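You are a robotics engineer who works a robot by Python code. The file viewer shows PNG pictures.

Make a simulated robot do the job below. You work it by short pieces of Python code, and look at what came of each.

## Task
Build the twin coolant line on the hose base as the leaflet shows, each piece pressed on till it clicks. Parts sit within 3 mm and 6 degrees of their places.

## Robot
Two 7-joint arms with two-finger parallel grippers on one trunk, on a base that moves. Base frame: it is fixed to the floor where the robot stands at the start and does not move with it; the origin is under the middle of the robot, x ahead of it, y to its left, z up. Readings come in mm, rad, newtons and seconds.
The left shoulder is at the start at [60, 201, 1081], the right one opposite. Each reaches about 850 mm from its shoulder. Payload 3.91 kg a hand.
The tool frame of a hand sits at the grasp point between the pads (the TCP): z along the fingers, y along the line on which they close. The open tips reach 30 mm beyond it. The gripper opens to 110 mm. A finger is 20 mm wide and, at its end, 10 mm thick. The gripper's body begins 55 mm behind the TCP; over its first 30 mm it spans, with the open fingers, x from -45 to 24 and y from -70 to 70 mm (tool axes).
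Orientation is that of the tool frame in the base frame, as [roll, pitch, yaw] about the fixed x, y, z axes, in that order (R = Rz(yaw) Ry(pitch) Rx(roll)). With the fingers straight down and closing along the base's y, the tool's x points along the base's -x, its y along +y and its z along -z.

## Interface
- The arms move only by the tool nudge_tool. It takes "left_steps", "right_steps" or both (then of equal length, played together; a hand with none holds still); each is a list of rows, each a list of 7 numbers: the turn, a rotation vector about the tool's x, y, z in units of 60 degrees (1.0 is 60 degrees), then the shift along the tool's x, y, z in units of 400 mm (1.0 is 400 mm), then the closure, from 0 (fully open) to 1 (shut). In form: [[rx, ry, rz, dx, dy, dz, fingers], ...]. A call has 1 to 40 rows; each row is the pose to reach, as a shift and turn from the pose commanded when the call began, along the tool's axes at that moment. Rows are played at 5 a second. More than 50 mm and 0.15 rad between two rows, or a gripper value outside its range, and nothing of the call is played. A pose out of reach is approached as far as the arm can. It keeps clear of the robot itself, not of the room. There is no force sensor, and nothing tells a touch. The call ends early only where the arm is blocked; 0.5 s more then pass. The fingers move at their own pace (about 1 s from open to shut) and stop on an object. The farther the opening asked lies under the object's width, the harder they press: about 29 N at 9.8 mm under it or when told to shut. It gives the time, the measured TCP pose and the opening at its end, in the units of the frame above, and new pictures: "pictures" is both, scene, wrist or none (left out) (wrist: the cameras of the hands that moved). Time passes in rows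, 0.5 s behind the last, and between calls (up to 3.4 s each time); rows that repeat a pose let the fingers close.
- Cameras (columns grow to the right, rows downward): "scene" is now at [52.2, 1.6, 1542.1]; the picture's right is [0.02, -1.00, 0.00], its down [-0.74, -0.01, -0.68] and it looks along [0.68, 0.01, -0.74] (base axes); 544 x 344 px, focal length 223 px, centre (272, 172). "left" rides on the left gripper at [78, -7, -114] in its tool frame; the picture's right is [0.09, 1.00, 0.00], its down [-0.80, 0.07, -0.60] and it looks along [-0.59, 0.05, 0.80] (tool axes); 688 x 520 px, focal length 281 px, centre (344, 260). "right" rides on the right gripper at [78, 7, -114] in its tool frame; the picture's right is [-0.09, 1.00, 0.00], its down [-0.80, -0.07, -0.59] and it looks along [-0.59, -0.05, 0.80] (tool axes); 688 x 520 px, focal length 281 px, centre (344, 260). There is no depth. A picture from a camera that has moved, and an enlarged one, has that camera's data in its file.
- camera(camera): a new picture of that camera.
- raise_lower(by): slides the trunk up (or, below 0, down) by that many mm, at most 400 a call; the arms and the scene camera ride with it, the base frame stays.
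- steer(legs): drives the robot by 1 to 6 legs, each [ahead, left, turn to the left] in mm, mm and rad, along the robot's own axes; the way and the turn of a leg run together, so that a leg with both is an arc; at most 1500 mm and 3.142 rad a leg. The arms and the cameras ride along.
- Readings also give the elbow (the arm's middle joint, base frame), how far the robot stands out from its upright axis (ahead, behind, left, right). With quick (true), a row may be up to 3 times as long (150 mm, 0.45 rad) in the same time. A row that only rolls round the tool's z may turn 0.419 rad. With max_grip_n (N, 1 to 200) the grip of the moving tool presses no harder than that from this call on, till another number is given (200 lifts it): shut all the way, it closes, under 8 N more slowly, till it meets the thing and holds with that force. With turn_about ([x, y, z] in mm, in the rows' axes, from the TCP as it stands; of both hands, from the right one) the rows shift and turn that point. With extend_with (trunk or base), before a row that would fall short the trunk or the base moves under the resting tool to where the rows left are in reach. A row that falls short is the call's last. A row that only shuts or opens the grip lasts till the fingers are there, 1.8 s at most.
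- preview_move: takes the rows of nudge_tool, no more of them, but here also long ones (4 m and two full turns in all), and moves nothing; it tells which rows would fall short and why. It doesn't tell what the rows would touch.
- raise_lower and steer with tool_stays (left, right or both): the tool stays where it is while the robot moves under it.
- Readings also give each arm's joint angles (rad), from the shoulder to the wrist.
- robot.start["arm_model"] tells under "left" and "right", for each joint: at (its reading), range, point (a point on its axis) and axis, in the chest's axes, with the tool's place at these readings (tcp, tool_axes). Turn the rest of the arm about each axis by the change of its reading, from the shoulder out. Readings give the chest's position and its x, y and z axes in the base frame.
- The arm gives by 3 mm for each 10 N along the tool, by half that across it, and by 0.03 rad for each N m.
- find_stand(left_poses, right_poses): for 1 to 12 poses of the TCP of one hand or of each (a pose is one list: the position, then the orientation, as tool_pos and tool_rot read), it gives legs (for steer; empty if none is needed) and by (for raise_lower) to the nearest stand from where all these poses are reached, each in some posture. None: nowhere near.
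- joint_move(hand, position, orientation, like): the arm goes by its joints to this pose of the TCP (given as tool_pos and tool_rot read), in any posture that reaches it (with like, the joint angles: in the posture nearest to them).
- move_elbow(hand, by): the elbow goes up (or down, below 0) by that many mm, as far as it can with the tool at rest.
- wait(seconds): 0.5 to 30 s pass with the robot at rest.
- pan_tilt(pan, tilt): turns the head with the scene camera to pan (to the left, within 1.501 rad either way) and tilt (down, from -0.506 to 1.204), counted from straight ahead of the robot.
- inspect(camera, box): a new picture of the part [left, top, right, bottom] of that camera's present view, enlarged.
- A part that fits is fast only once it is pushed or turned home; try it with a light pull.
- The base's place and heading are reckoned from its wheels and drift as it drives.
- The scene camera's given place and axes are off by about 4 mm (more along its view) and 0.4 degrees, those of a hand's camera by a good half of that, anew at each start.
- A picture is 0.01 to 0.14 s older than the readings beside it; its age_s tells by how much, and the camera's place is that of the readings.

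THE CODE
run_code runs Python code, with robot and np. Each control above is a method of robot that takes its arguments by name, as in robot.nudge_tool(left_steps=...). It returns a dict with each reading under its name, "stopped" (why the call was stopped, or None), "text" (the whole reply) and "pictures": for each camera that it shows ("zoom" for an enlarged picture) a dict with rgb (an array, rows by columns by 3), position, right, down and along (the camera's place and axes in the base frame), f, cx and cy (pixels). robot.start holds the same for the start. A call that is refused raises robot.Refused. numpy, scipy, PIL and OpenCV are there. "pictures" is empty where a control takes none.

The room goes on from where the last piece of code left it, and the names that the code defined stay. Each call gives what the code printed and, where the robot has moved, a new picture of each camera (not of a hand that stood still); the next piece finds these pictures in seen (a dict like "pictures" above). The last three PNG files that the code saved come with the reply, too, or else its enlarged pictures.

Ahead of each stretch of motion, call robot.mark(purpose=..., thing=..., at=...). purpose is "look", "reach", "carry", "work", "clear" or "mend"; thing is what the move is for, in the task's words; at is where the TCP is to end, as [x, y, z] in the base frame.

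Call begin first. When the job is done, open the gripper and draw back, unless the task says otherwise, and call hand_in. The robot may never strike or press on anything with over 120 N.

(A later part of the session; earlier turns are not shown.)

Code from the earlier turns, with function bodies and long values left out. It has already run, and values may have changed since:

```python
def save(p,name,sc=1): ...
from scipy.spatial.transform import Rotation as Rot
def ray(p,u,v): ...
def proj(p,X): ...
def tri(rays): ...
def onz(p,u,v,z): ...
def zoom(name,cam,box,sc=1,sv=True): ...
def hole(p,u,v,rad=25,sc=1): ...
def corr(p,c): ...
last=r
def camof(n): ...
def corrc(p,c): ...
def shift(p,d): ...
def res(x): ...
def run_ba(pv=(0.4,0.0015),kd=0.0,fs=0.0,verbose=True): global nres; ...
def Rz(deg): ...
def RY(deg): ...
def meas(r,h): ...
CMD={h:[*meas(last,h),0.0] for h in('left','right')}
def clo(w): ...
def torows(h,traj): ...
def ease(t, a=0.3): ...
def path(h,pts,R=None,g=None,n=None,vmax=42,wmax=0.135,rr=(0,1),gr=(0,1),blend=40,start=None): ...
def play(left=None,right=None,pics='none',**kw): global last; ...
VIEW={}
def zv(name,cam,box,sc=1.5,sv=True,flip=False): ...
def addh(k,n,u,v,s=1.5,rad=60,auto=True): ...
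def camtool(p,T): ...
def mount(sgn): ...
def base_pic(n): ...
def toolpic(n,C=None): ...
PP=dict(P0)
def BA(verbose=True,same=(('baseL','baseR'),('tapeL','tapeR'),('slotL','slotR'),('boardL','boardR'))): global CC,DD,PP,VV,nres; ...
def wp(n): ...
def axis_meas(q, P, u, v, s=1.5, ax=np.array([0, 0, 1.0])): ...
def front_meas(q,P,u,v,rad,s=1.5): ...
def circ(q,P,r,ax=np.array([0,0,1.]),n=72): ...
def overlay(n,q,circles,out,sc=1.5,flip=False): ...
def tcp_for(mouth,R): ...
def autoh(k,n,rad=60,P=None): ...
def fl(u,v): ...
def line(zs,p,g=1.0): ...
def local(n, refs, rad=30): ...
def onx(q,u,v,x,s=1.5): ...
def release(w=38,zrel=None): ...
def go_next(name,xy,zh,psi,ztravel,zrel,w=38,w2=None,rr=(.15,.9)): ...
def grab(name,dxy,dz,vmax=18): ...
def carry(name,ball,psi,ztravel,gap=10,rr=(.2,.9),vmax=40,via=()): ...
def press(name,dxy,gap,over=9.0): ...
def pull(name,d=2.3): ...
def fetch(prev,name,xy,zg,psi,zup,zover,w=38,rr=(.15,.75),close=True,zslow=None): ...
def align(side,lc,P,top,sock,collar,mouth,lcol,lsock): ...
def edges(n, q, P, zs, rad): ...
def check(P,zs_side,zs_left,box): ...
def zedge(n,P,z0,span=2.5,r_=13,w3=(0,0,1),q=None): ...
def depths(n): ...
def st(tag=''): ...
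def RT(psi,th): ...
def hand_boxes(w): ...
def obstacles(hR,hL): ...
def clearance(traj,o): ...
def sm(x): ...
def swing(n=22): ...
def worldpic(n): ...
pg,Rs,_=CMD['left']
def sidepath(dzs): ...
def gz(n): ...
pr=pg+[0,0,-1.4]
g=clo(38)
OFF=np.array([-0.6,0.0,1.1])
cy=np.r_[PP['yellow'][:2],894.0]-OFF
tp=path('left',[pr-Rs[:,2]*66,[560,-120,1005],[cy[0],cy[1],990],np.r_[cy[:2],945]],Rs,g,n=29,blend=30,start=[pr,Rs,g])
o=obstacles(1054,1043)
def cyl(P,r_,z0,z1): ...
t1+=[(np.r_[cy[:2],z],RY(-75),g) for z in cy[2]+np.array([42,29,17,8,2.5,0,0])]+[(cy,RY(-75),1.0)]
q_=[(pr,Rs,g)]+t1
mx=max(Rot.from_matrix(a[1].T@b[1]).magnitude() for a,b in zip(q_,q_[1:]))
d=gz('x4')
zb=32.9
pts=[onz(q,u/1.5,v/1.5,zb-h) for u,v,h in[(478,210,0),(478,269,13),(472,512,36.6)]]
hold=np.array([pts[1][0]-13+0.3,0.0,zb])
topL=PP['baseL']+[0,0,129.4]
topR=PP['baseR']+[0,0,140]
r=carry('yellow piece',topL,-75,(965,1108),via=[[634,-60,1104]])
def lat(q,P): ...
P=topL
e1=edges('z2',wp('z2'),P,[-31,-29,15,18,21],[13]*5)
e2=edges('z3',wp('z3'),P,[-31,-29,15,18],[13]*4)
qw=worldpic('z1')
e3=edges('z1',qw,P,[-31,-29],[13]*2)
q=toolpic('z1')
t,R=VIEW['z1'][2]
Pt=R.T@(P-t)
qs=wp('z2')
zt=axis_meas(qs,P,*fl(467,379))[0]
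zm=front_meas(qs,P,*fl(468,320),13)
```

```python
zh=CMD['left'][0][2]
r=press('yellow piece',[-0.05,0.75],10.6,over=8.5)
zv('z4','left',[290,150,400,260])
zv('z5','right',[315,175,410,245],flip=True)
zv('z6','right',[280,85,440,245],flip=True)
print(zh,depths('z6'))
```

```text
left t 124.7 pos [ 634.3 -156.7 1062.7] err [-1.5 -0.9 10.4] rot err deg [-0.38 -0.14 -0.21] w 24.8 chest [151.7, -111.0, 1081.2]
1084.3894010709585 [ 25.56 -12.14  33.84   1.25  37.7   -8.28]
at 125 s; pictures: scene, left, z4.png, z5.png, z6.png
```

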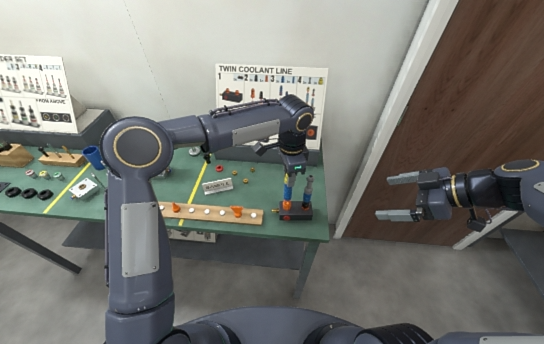

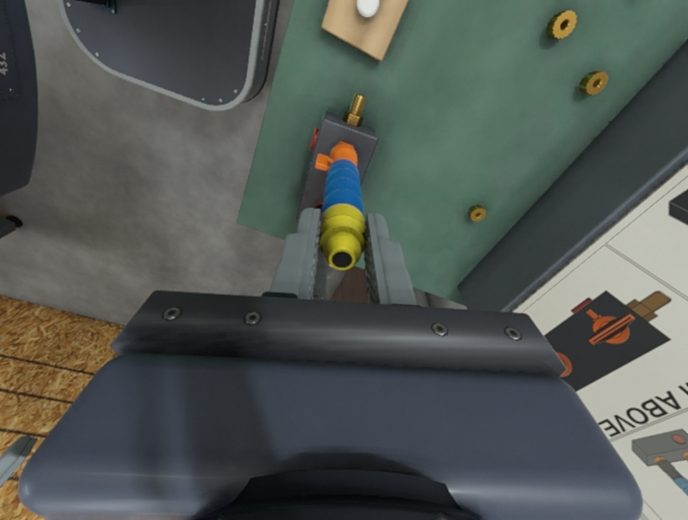

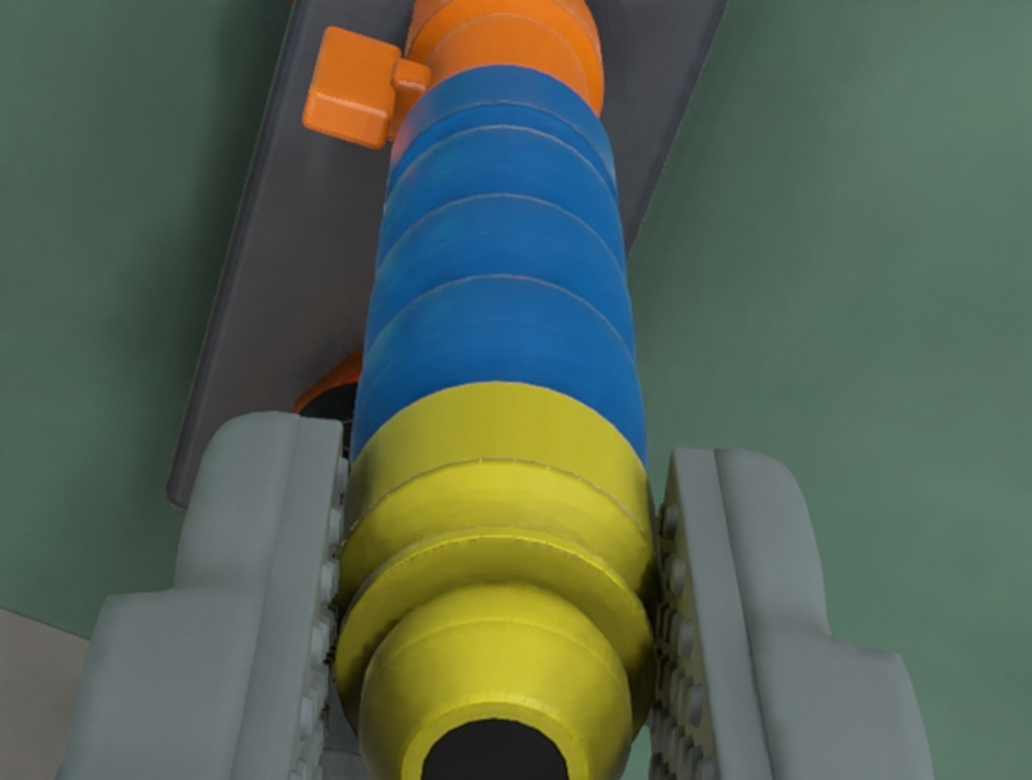

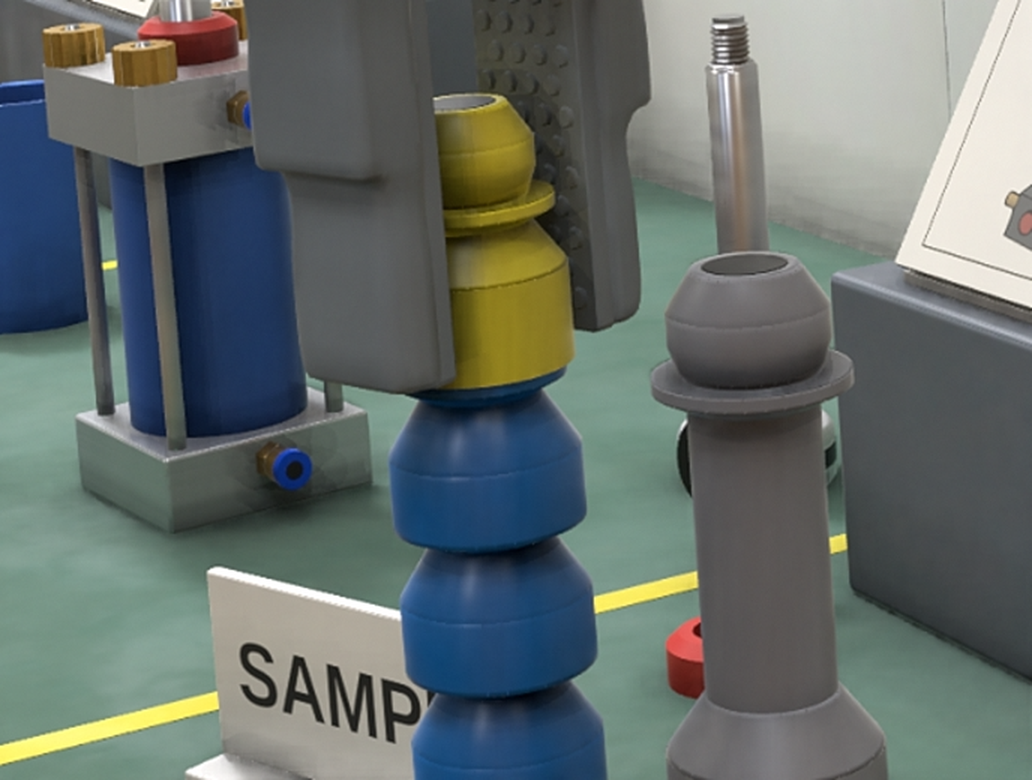

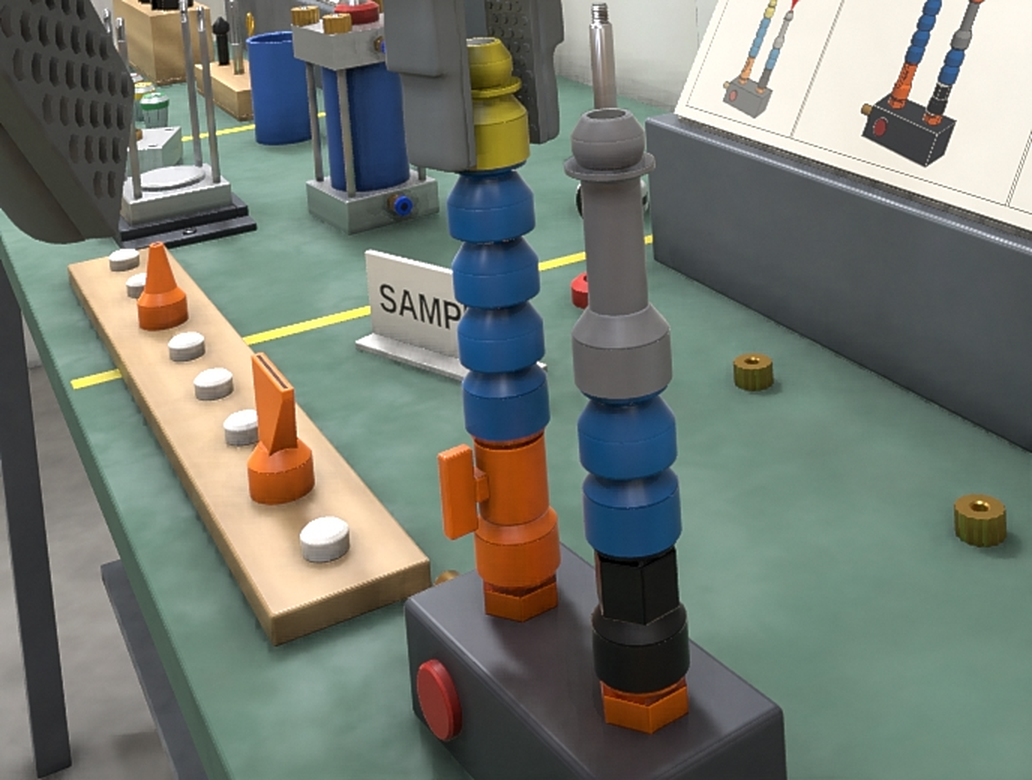

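```python
def gpull(name,zn,d=1.5):
    p=CMD['left'][0]
    robot.mark(purpose='work',thing=name+', light pull to check the click',at=[*last['left_tool_pos']])
    return play(line([p[2]+(zn+d-p[2])*f for f in(.3,.62,.86,1)],p))
zn=zh-23.6
r=gpull('yellow piece',zn)
zv('z7','right',[315,175,410,245],flip=True)
zv('z8','right',[280,85,440,245],flip=True)
def ym(n): return round(zedge(n,topL,-12.7,3,w3=(1,0,-1))-zedge(n,topR,-71.5,2.5,w3=(1,0,0)),2)
print(depths('z8'),ym('z6'),ym('z8'))
```

```text
left t 125.7 pos [ 634.8 -156.6 1062.7] err [-1.  -0.8  0.4] rot err deg [-0.32  0.07 -0.26] w 24.8 chest [153.1, -111.2, 1081.1]
[ 25.65 -12.07  33.95   1.34  37.72  -8.31] 58.74 58.82
at 126 s; pictures: scene, z7.png, z8.png
```

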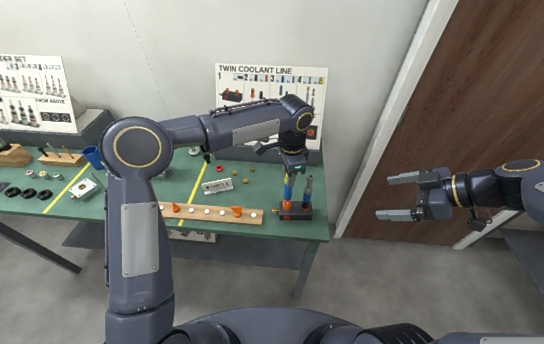

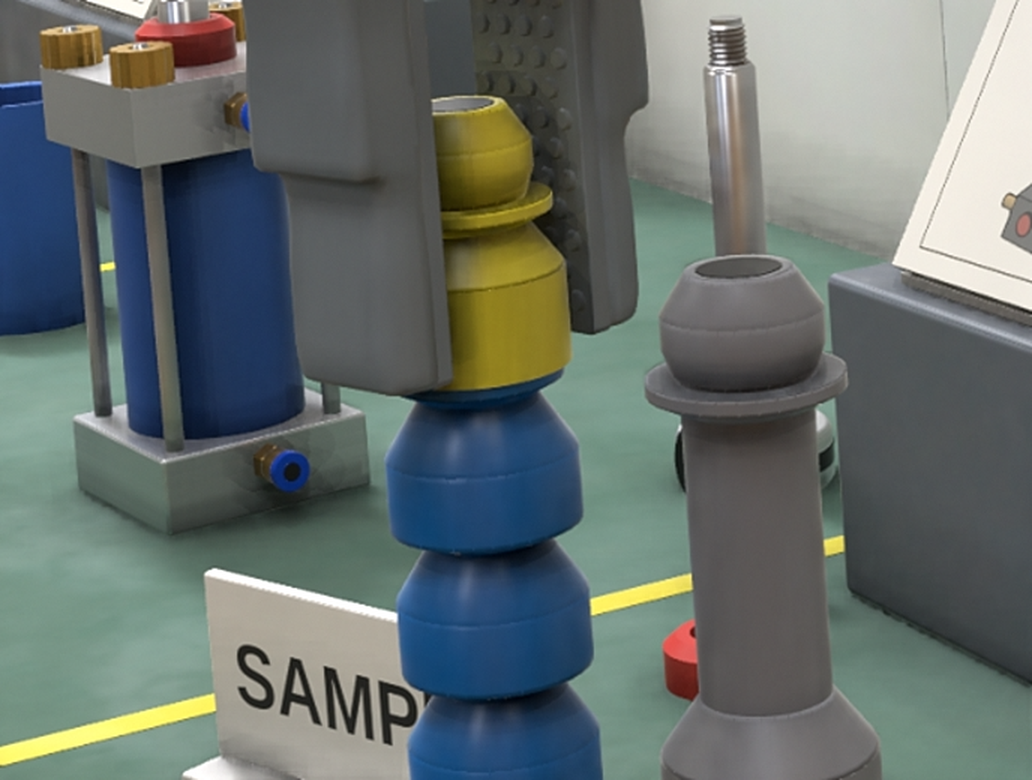

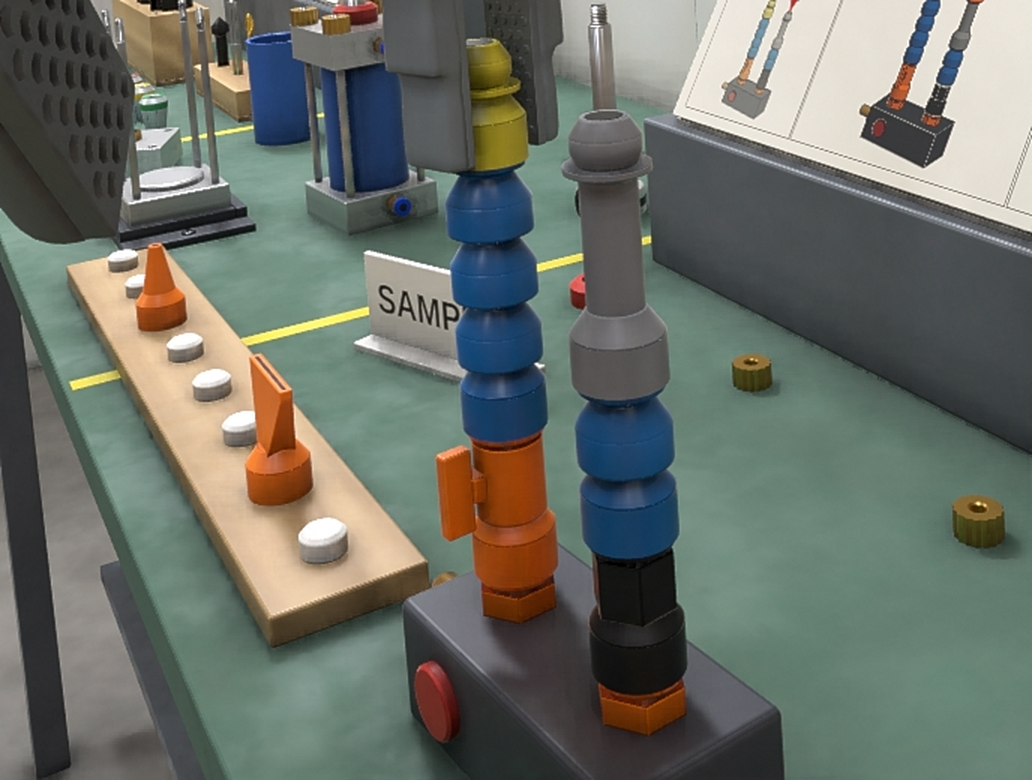

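```python
def fetch2(prev,name,xy,zg,psi,zrel,ways,hts,w=38,rr=(.2,.75)):
    p,Rc,_=CMD['left'];p=np.r_[p[:2],zrel];g=clo(38)
    tgt=np.r_[xy,zg];c=tgt-OFF
    t=path('left',ways(p,Rc,c)+[c],RY(psi),clo(w),vmax=40,rr=rr,gr=(.3,.7),blend=25,start=[p,Rc,g])
    k=next(i for i,x in enumerate(t) if np.linalg.norm(x[0][:2]-c[:2])<0.3)
    z0=t[k][0][2];n=max(3,int(np.ceil((z0-c[2])/13)))
    t=t[:k+1]+[(np.r_[c[:2],z0+(c[2]-z0)*(1-(1-f)**1.6)],t[-1][1],t[-1][2]) for f in np.arange(1,n+1)/n]
    cl={k_:int(v.min()) for k_,v in clearance(t,obstacles(*hts)).items()};print(cl,[x[0].round(0).tolist() for x in t[k-2:k+2]])
    assert min(cl.values())>=3
    t+=[t[-1],(t[-1][0],t[-1][1],1.0)]
    robot.mark(purpose='clear',thing=prev,at=(ways(p,Rc,c)[0]).round(1).tolist())
    play([(p,Rc,1.0),(p,Rc,g)])
    robot.mark(purpose='reach',thing=name,at=tgt.round(1).tolist())
    return play(t)
OFF=np.array([-0.9,-0.1,1.1])
r=fetch2('yellow piece','round nozzle',PP['round'][:2],894.0,-75,zn,lambda p,R,c:[p+R[:,0]*45+[0,0,6],np.r_[c[:2],975]],(1054,1067))
zv('y1','left',[255,165,445,309])
zv('y2','right',[280,85,440,245],flip=True)
print(depths('y2'),ym('y2'))
```

```text
{'R': 44, 'L': 5, 'handle': 86, 'table': 124, 'rhand': 175} [[636.0, 187.0, 988.0], [637.0, 223.0, 977.0], [638.0, 236.0, 949.0], [638.0, 236.0, 932.0]]
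left t 126.6 pos [ 635.6 -156.3 1061. ] err [-0.2 -0.5  0.2] rot err deg [ 0.06 -0.02 -0.15] w 37.8 chest [153.0, -111.0, 1081.4]
left t 132.1 pos [637.  236.1 894.6] err [-0.6 -0.1  1.7] rot err deg [ 0.06 -0.02 -0.15] w 25.0 chest [154.0, -109.8, 1080.9]
[ 24.87 -13.04  33.52   0.62  37.92  -8.64] 59.19
at 132 s; pictures: scene, left, y1.png, y2.png
```

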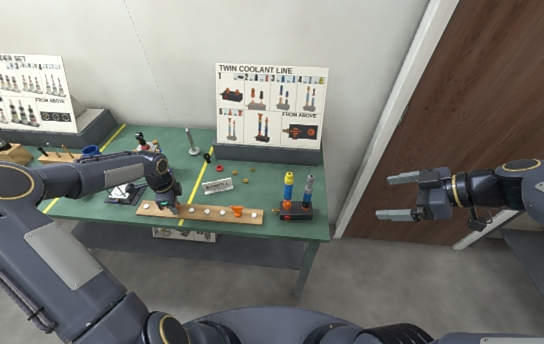

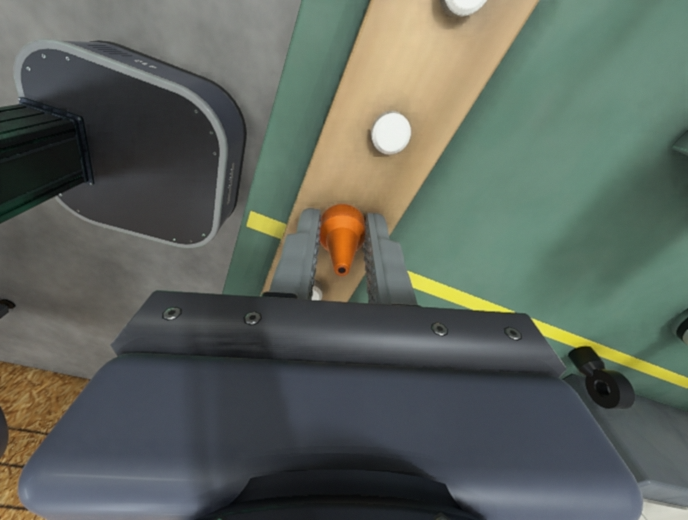

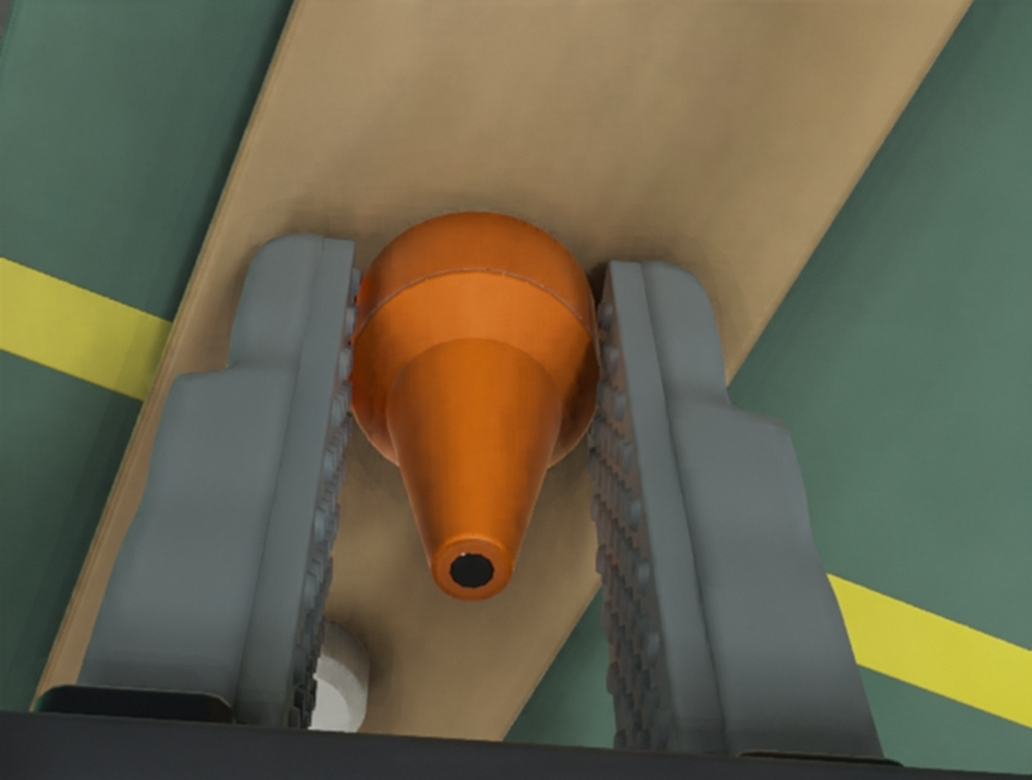

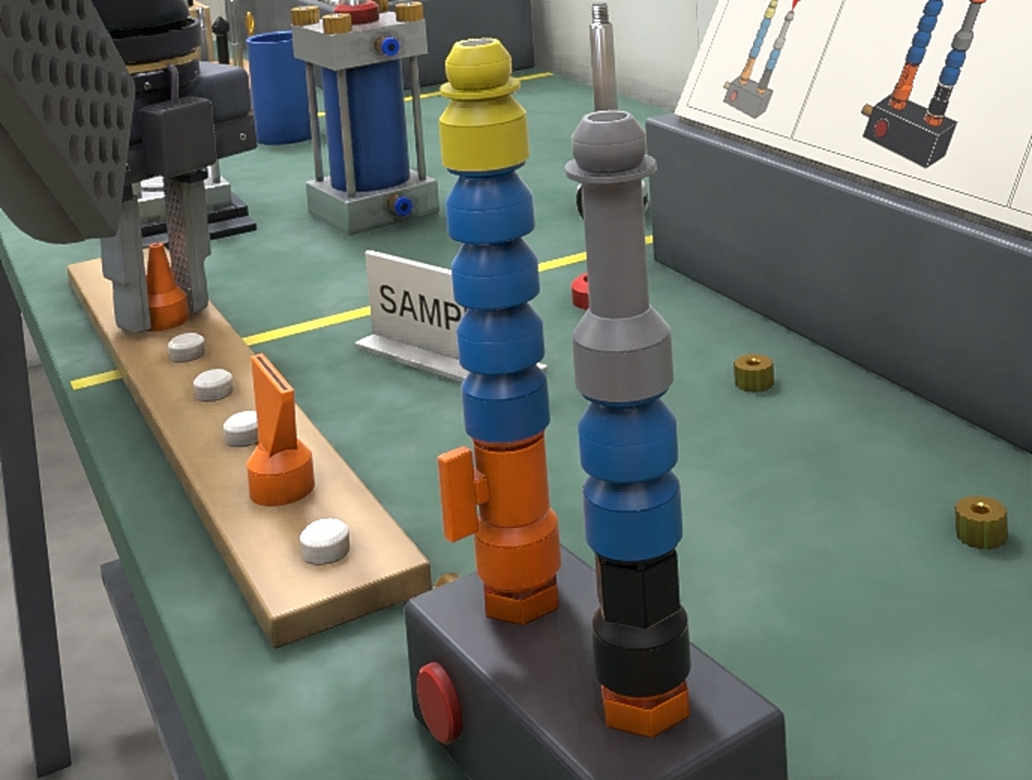

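```python
q=toolpic('y1');zb=32.9
pts=[onz(q,u/1.5,v/1.5,zb-h) for u,v,h in[(478,211,0),(478,269,13),(472,570,45.2)]];print(np.round(pts,1))
hold=np.array([pts[1][0]-13+0.3,0.0,zb]);print(hold)
topR=PP['baseR']+[0,0,139.9];topL=PP['baseL']+[0,0,152.9]
OFFB=np.array([-0.6,-1.0,1.4])
r=carry('round nozzle',topR,-75,(965,1124),via=[[636,-90,1122]])
zv('z1','left',[290,150,400,260])
zv('z2','right',[305,195,380,265],flip=True)
zv('z3','scene',[280,145,340,195],2)
```

```text
[[ 12.5  -0.8  32.9]
 [ 12.4  -0.8  19.9]
 [  0.2  -0.2 -12.3]]
[-0.3352  0.     32.9   ]
21
left t 137.3 pos [ 634.7 -220.6 1095.4] err [-2.3 -0.4  0.6] rot err deg [ 0.12 -0.   -0.15] w 25.0 chest [152.4, -112.1, 1080.3]
at 137 s; pictures: scene, left, z1.png, z2.png, z3.png
```

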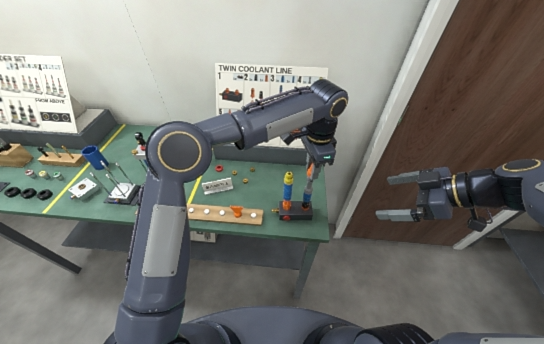

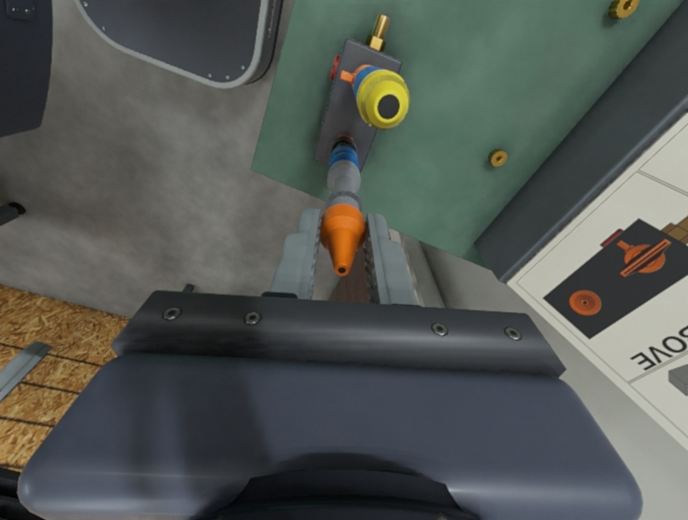

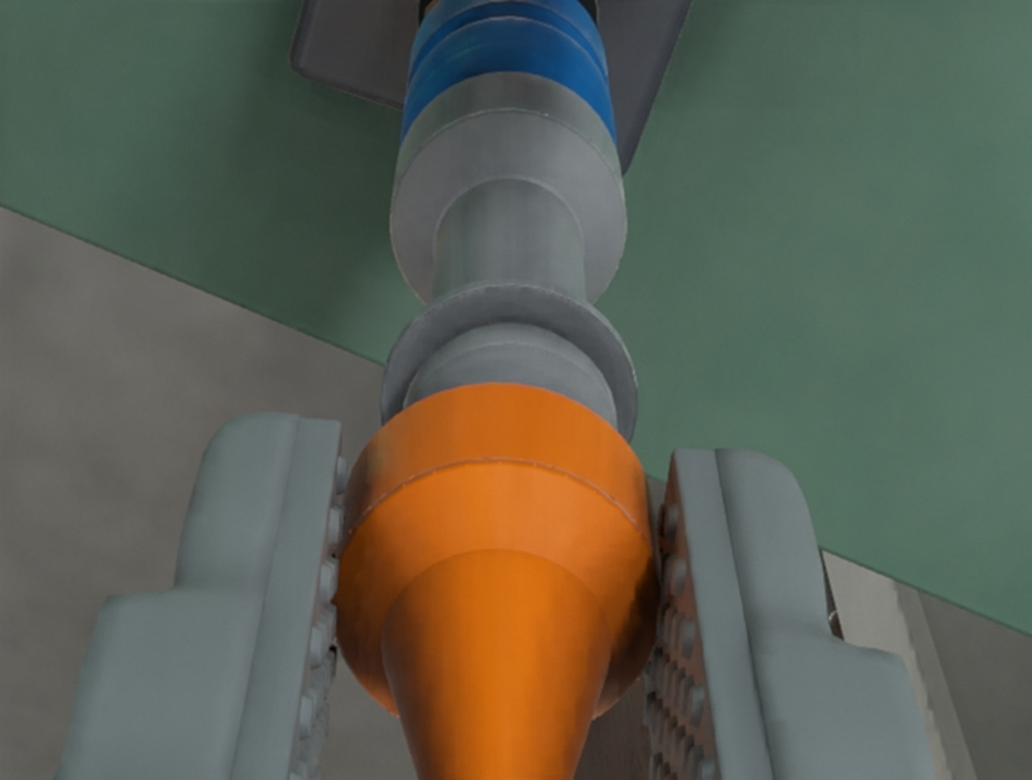

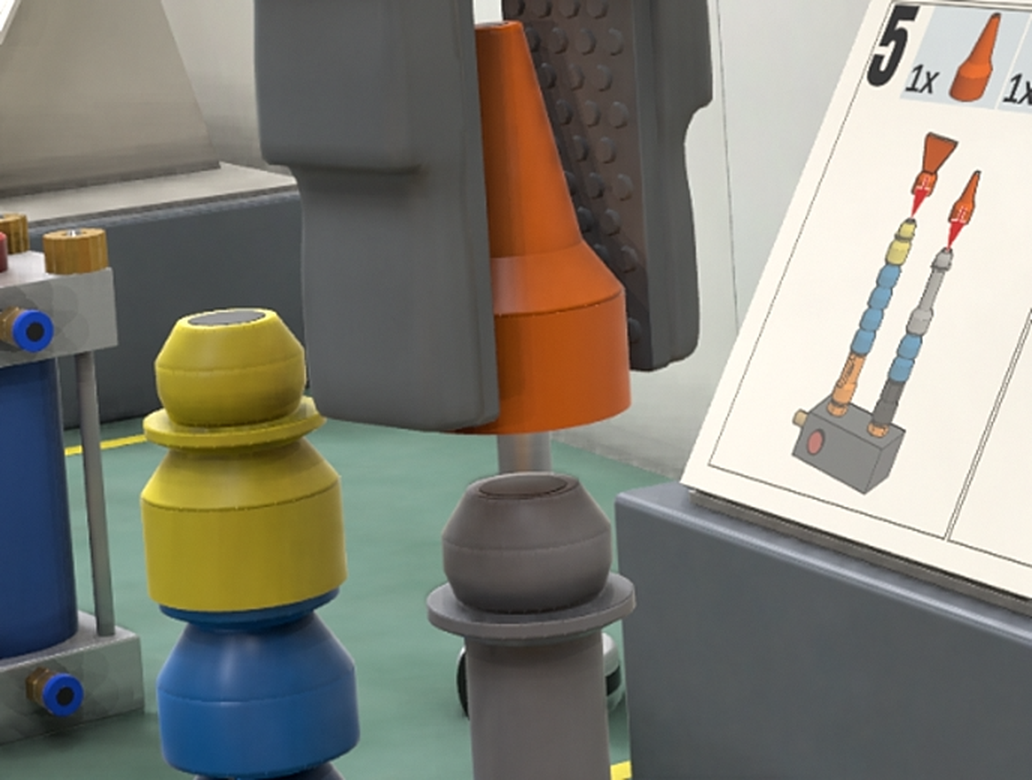

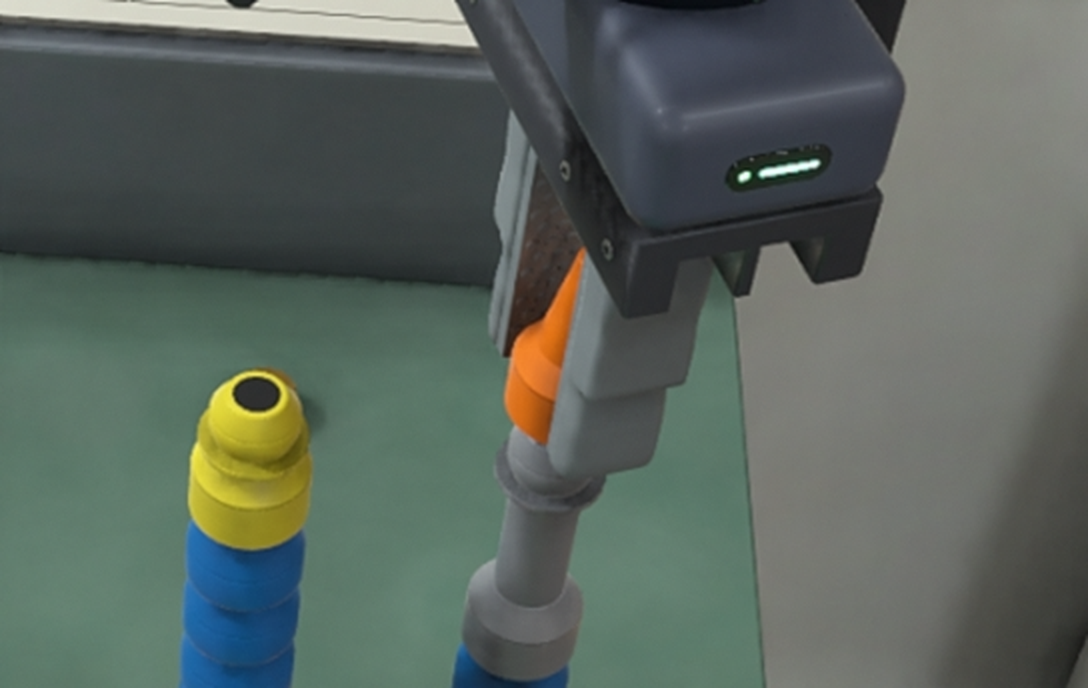

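```python
P=topR
e1=edges('z2',wp('z2'),P,[-24,-27,14,17,20],[8,8,13,13,13]);print('side\n',e1,lat(wp('z2'),P))
qs=wp('z2');print([np.array(axis_meas(qs,P,*fl(*p))).tolist() for p in[(427,607),(636,598)]])
e2=edges('z3',wp('z3'),P,[-64,-35,14,17],[13,8,13,13]);print('scene\n',e2,lat(wp('z3'),P))
q=toolpic('z1');t,R=VIEW['z1'][2];Pt=R.T@(P-t)
print('collar edges',[np.array(axis_meas(q,Pt,*p)).tolist() for p in[(380,402),(638,402)]],'Pt',Pt)
zt=axis_meas(qs,P,*fl(524,485))[0];zm=front_meas(qs,P,*fl(520,434),13);print('top',zt,'mouth',zm,'gap',zm-zt)
print('front collar',onz(q,510/1.5,283/1.5,hold[2]+zm-zt+14.2),'front mouth',onz(q,500/1.5,382/1.5,hold[2]))
```

```text
side
 [[-24.    -1.5   -1.03  -1.27]
 [-27.    -1.39  -0.85  -1.12]
 [ 14.     1.15  -1.04   0.05]
 [ 17.     1.5   -1.07   0.21]
 [ 20.     0.55  -1.09  -0.27]] [ 0.8339 -0.5519]
[[-12.8, -13.1], [-13.4, 11.0]]
scene
 [[-64.     0.16  -0.29  -0.06]
 [-35.    -0.63  -0.61  -0.62]
 [ 14.    -0.06  -2.38  -1.22]
 [ 17.    -0.1    0.52   0.21]] [-0.2444 -0.9697]
collar edges [[12.9, -12.6], [13.2, 11.7]] Pt [-1.4675  1.4583 42.0568]
top 0.6 mouth 9.4 gap 8.8
front collar [11.4828 -0.0404 55.9   ] front mouth [12.4959 -0.9503 32.9   ]
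at 137 s; pictures: none, as the robot has not moved
```

```python
zh=CMD['left'][0][2];zn=zh-22.0
r=press('round nozzle',[0.8,0.55],9.0,over=8.5)
zv('z4','left',[290,150,400,260],sv=False)
zv('z5','right',[305,185,380,255],flip=True)
zv('z6','right',[280,85,440,255],sv=False)
q=toolpic('z4');print('mouth/rim in hand',zedge('z4',hold*[1,1,0],0,2,q=q) if False else '')
print(depths('z6'))
```

```text
left t 139.9 pos [ 637.7 -220.1 1073.6] err [-0.1 -0.4  9.3] rot err deg [-0.25 -0.16 -0.21] w 25.0 chest [153.2, -111.6, 1080.8]
mouth/rim in hand 
[ 25.55 -12.18  34.11   1.3   37.73  -8.56]
at 140 s; pictures: scene, left, z5.png
```

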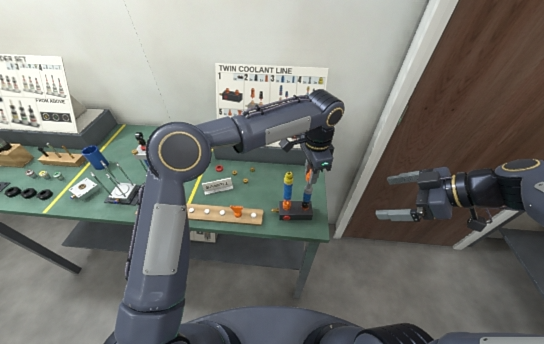

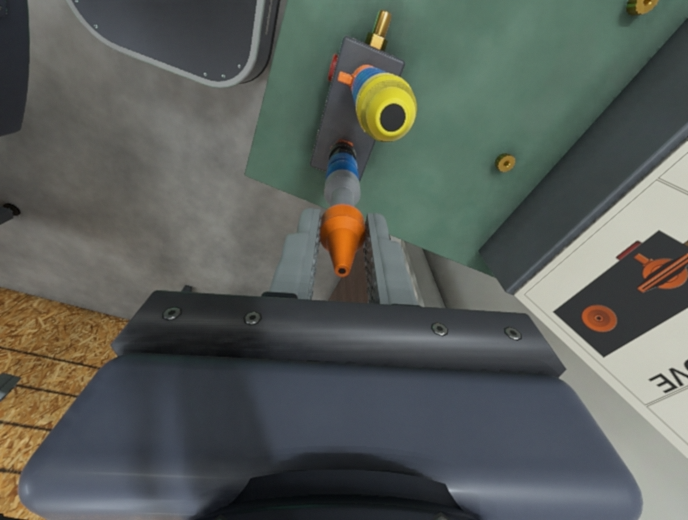

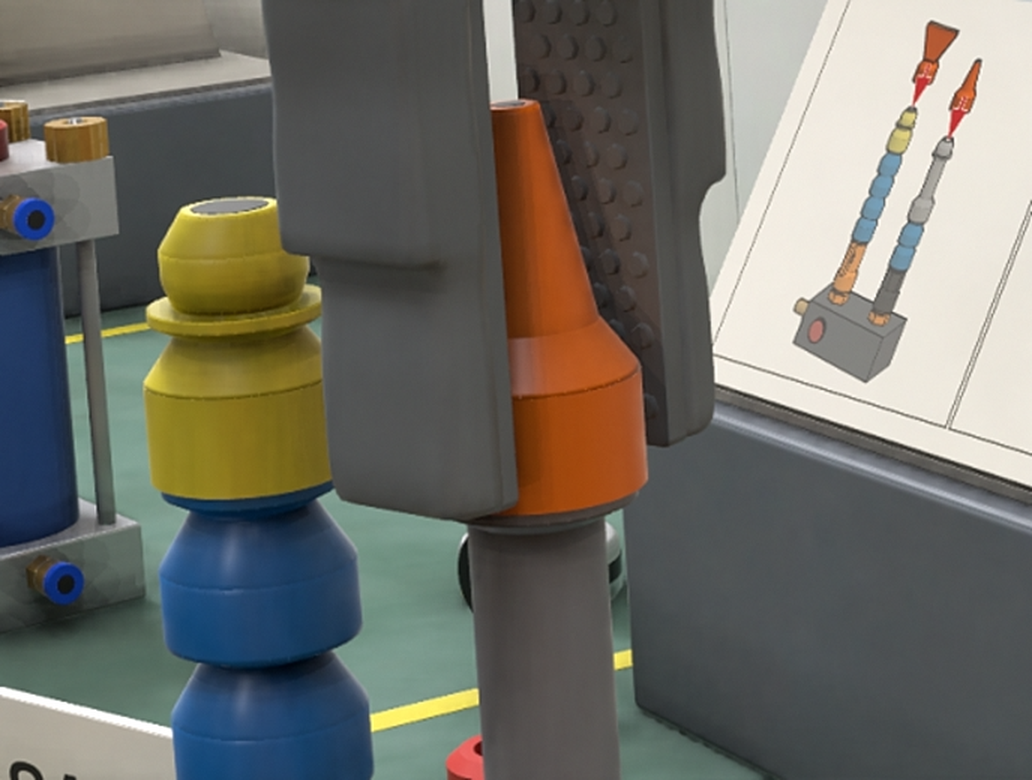

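```python
zn=zh-22.4
r=gpull('round nozzle',zn)
zv('z7','right',[305,185,380,255],flip=True)
zv('z8','right',[280,85,440,255],flip=True)
def nm(n): return round(zedge(n,topR,-12.7,3,w3=(1,0,-1))-zedge(n,PP['baseR'],-12.7,1.5,w3=(-1,0,0)),2)
print(depths('z8'),nm('z6'),nm('z8'))
```

```text
left t 141.0 pos [ 635.9 -219.2 1073.6] err [-1.9  0.5 -0.3] rot err deg [-0.02  0.09 -0.26] w 25.0 chest [152.0, -111.8, 1080.2]
[ 25.56 -12.31  33.96   1.31  37.88  -8.4 ] -0.23 0.06
at 141 s; pictures: scene, z7.png, z8.png
```

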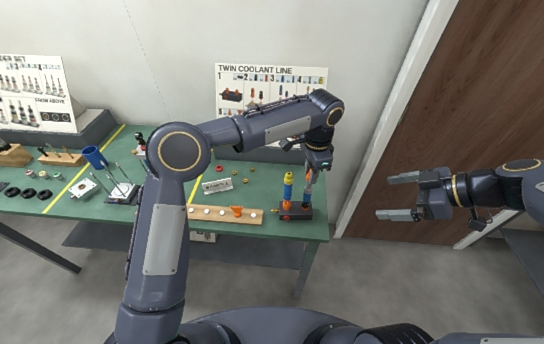

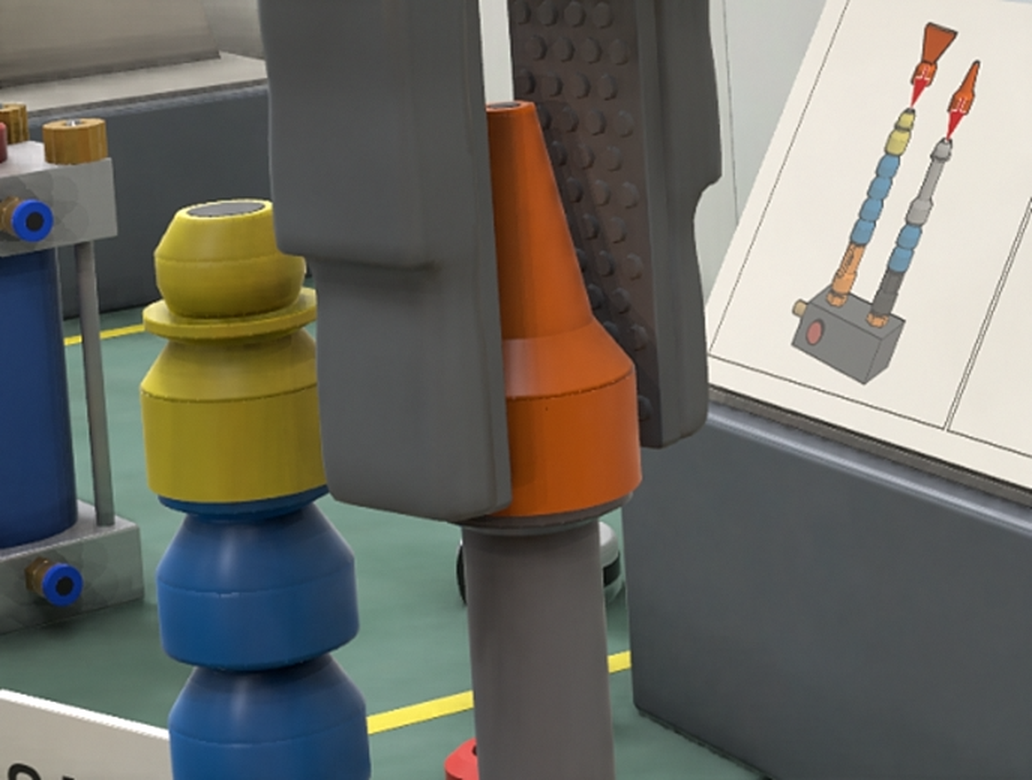

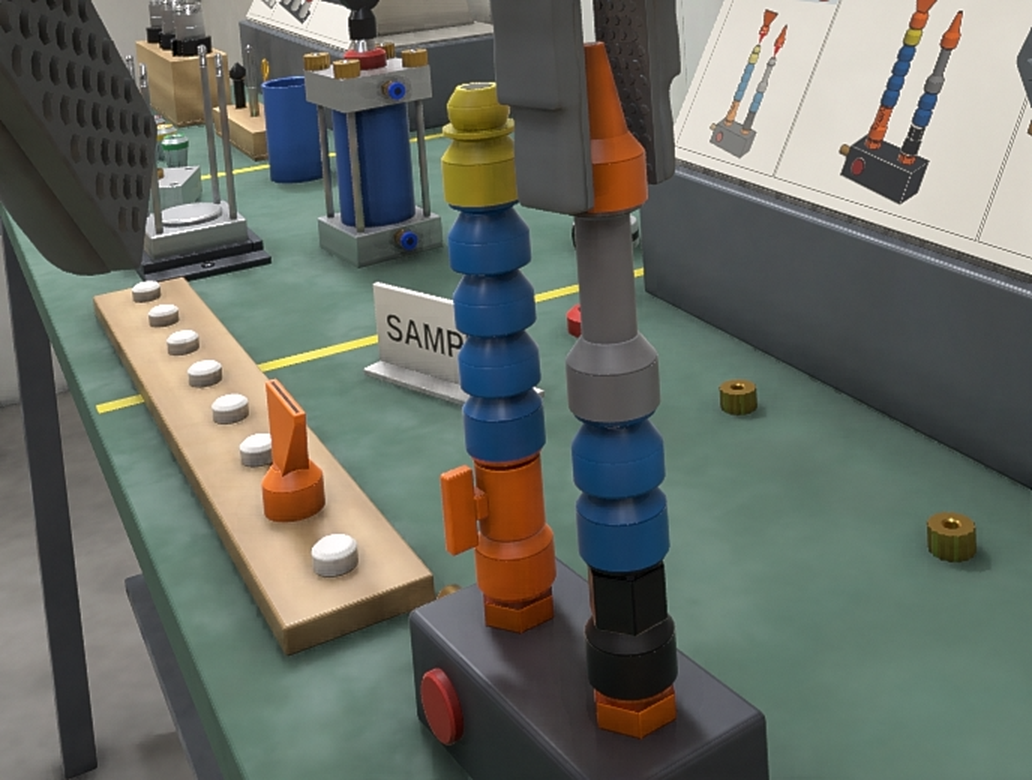

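```python
PF=(PP['slotL']+PP['slotR'])/2;print(PF)
r=fetch2('round nozzle','flat nozzle',PF[:2],894.0,-94.1,zn,lambda p,R,c:[p+R[:,0]*26+[0,0,42],[625,-110,1112],np.r_[c[:2],1040]],(1087,1067),rr=(.25,.7))
zv('y1','left',[255,165,445,309])
zv('y2','right',[280,85,440,265],flip=True)
print(depths('y2'),ym('y2'),nm('y2'))
```

```text
[619.8597  12.9943 911.6276]
{'R': 4, 'L': 18, 'handle': 115, 'table': 12, 'rhand': 126} [[622.0, -25.0, 1063.0], [621.0, 6.0, 1039.0], [621.0, 13.0, 1001.0], [621.0, 13.0, 983.0]]
left t 141.8 pos [ 636.9 -220.2 1073.8] err [-0.9 -0.5  1.4] rot err deg [-0.02  0.09 -0.26] w 38.0 chest [151.7, -111.5, 1080.5]
left t 146.6 pos [619.7  13.3 894.9] err [-1.1  0.2  2. ] rot err deg [0.12 0.14 0.22] w 25.5 chest [153.0, -111.0, 1080.3]
[ 25.11 -12.87  33.43   0.77  37.98  -8.32] 56.64 0.5
at 147 s; pictures: scene, left, y1.png, y2.png
```

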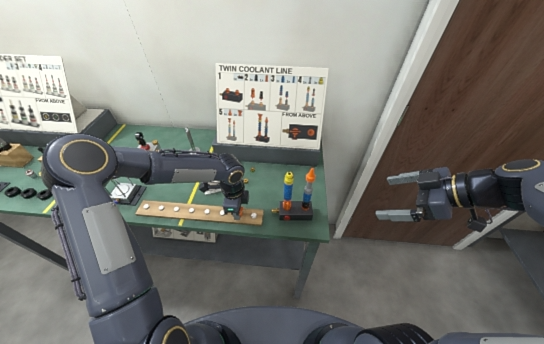

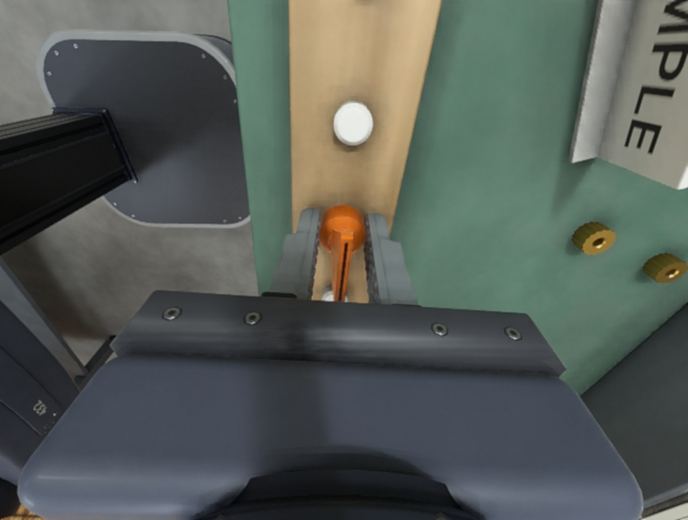

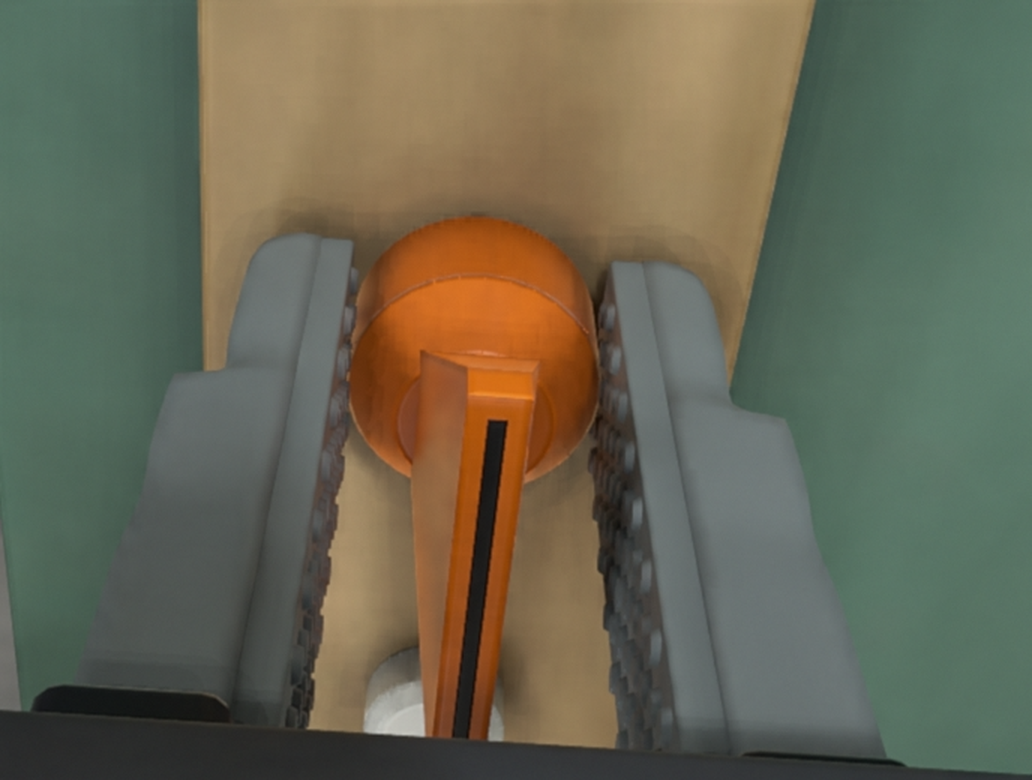

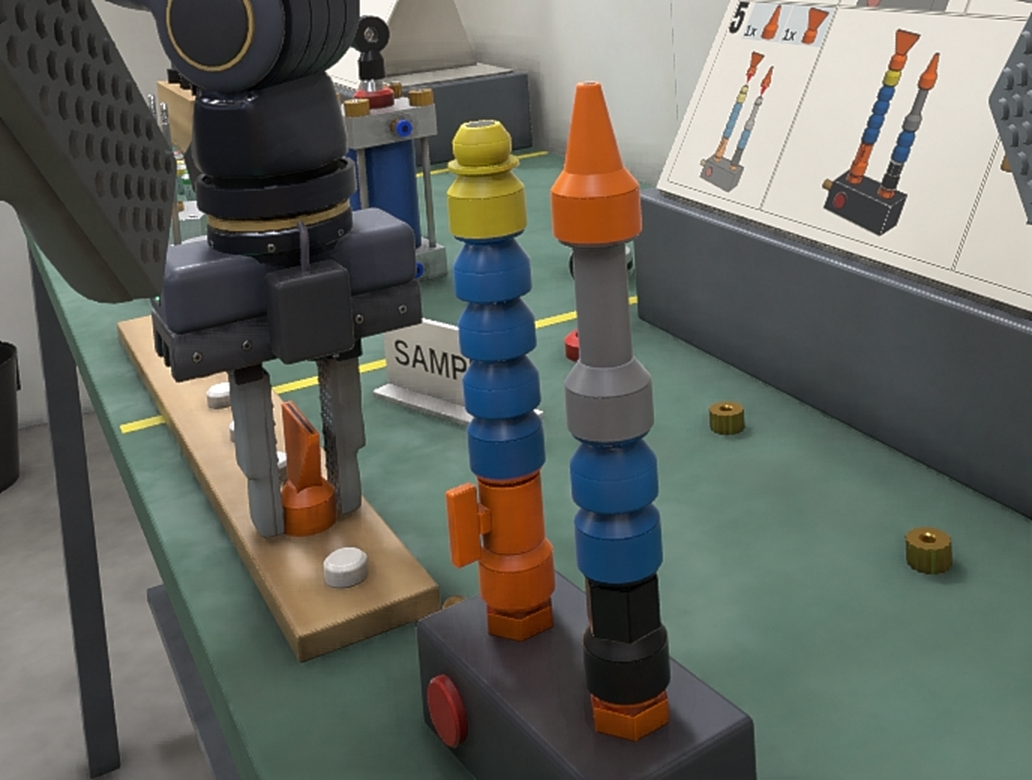

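```python
q=toolpic('y1');zb=33.0
pts=[onz(q,u/1.5,v/1.5,zb-h) for u,v,h in[(478,216,0),(478,274,13),(497,421,50.6),(461,735,50.6)]];print(np.round(pts,1))
d=pts[2]-pts[3];ang=np.degrees(np.arctan2(d[1],d[0]));print('blade in tool',ang)
hold=np.array([pts[1][0]-13+0.3,-0.05,zb]);print(hold)
d=PP['baseL']-PP['baseR'];print('base yaw',np.degrees(np.arctan2(-d[0],d[1])))
zv('z7','right',[305,185,380,255],flip=True)
```

```text
[[ 11.9  -0.7  33. ]
 [ 11.8  -0.7  20. ]
 [ 18.9   0.2 -17.6]
 [-14.3   0.1 -17.6]]
blade in tool 0.24951083869800544
[-0.9307 -0.05   33.    ]
base yaw 1.0679150737588063
at 147 s; pictures: z7.png
```

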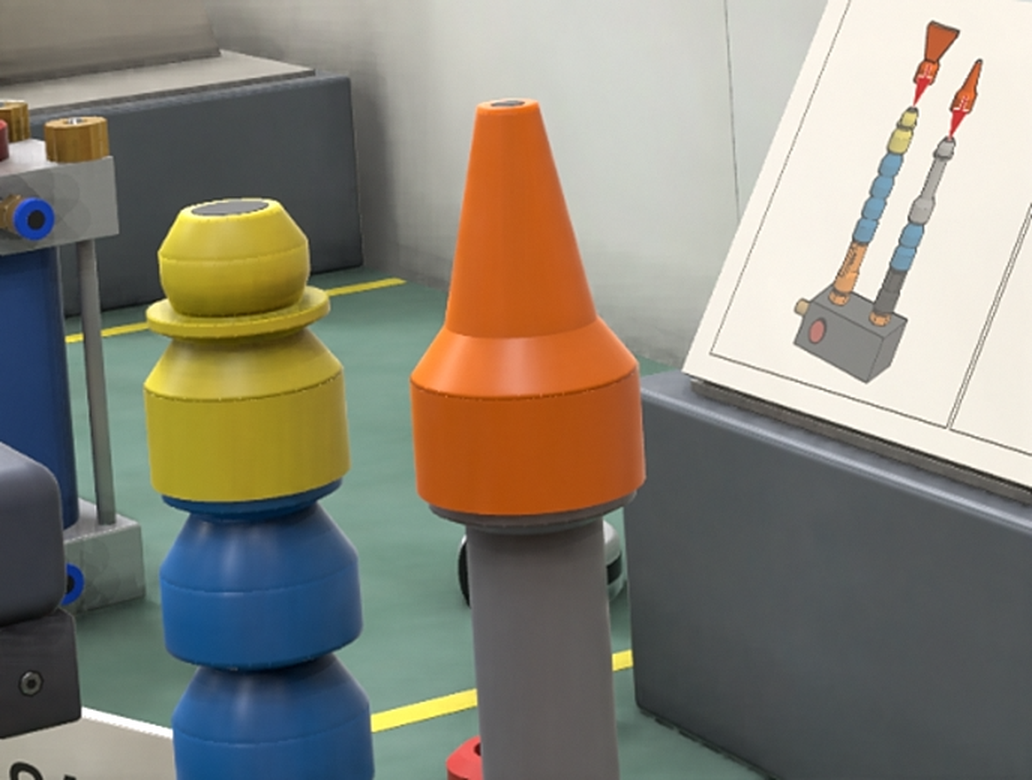

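```python
OFFB=np.array([-0.9,-0.5,1.3])
r=carry('flat nozzle',topL,-88.7,(1010,1131),via=[[629,-85,1129]])
zv('z1','left',[290,150,400,260])
zv('z2','right',[320,200,395,270],flip=True)
zv('z3','scene',[260,140,320,190],2)
```

```text
13
left t 149.5 pos [ 636.4 -157.7 1109.9] err [ 0.2 -1.6  1.8] rot err deg [ 0.12 -0.03 -0.14] w 25.5 chest [153.1, -111.5, 1080.5]
at 150 s; pictures: scene, left, z1.png, z2.png, z3.png
```

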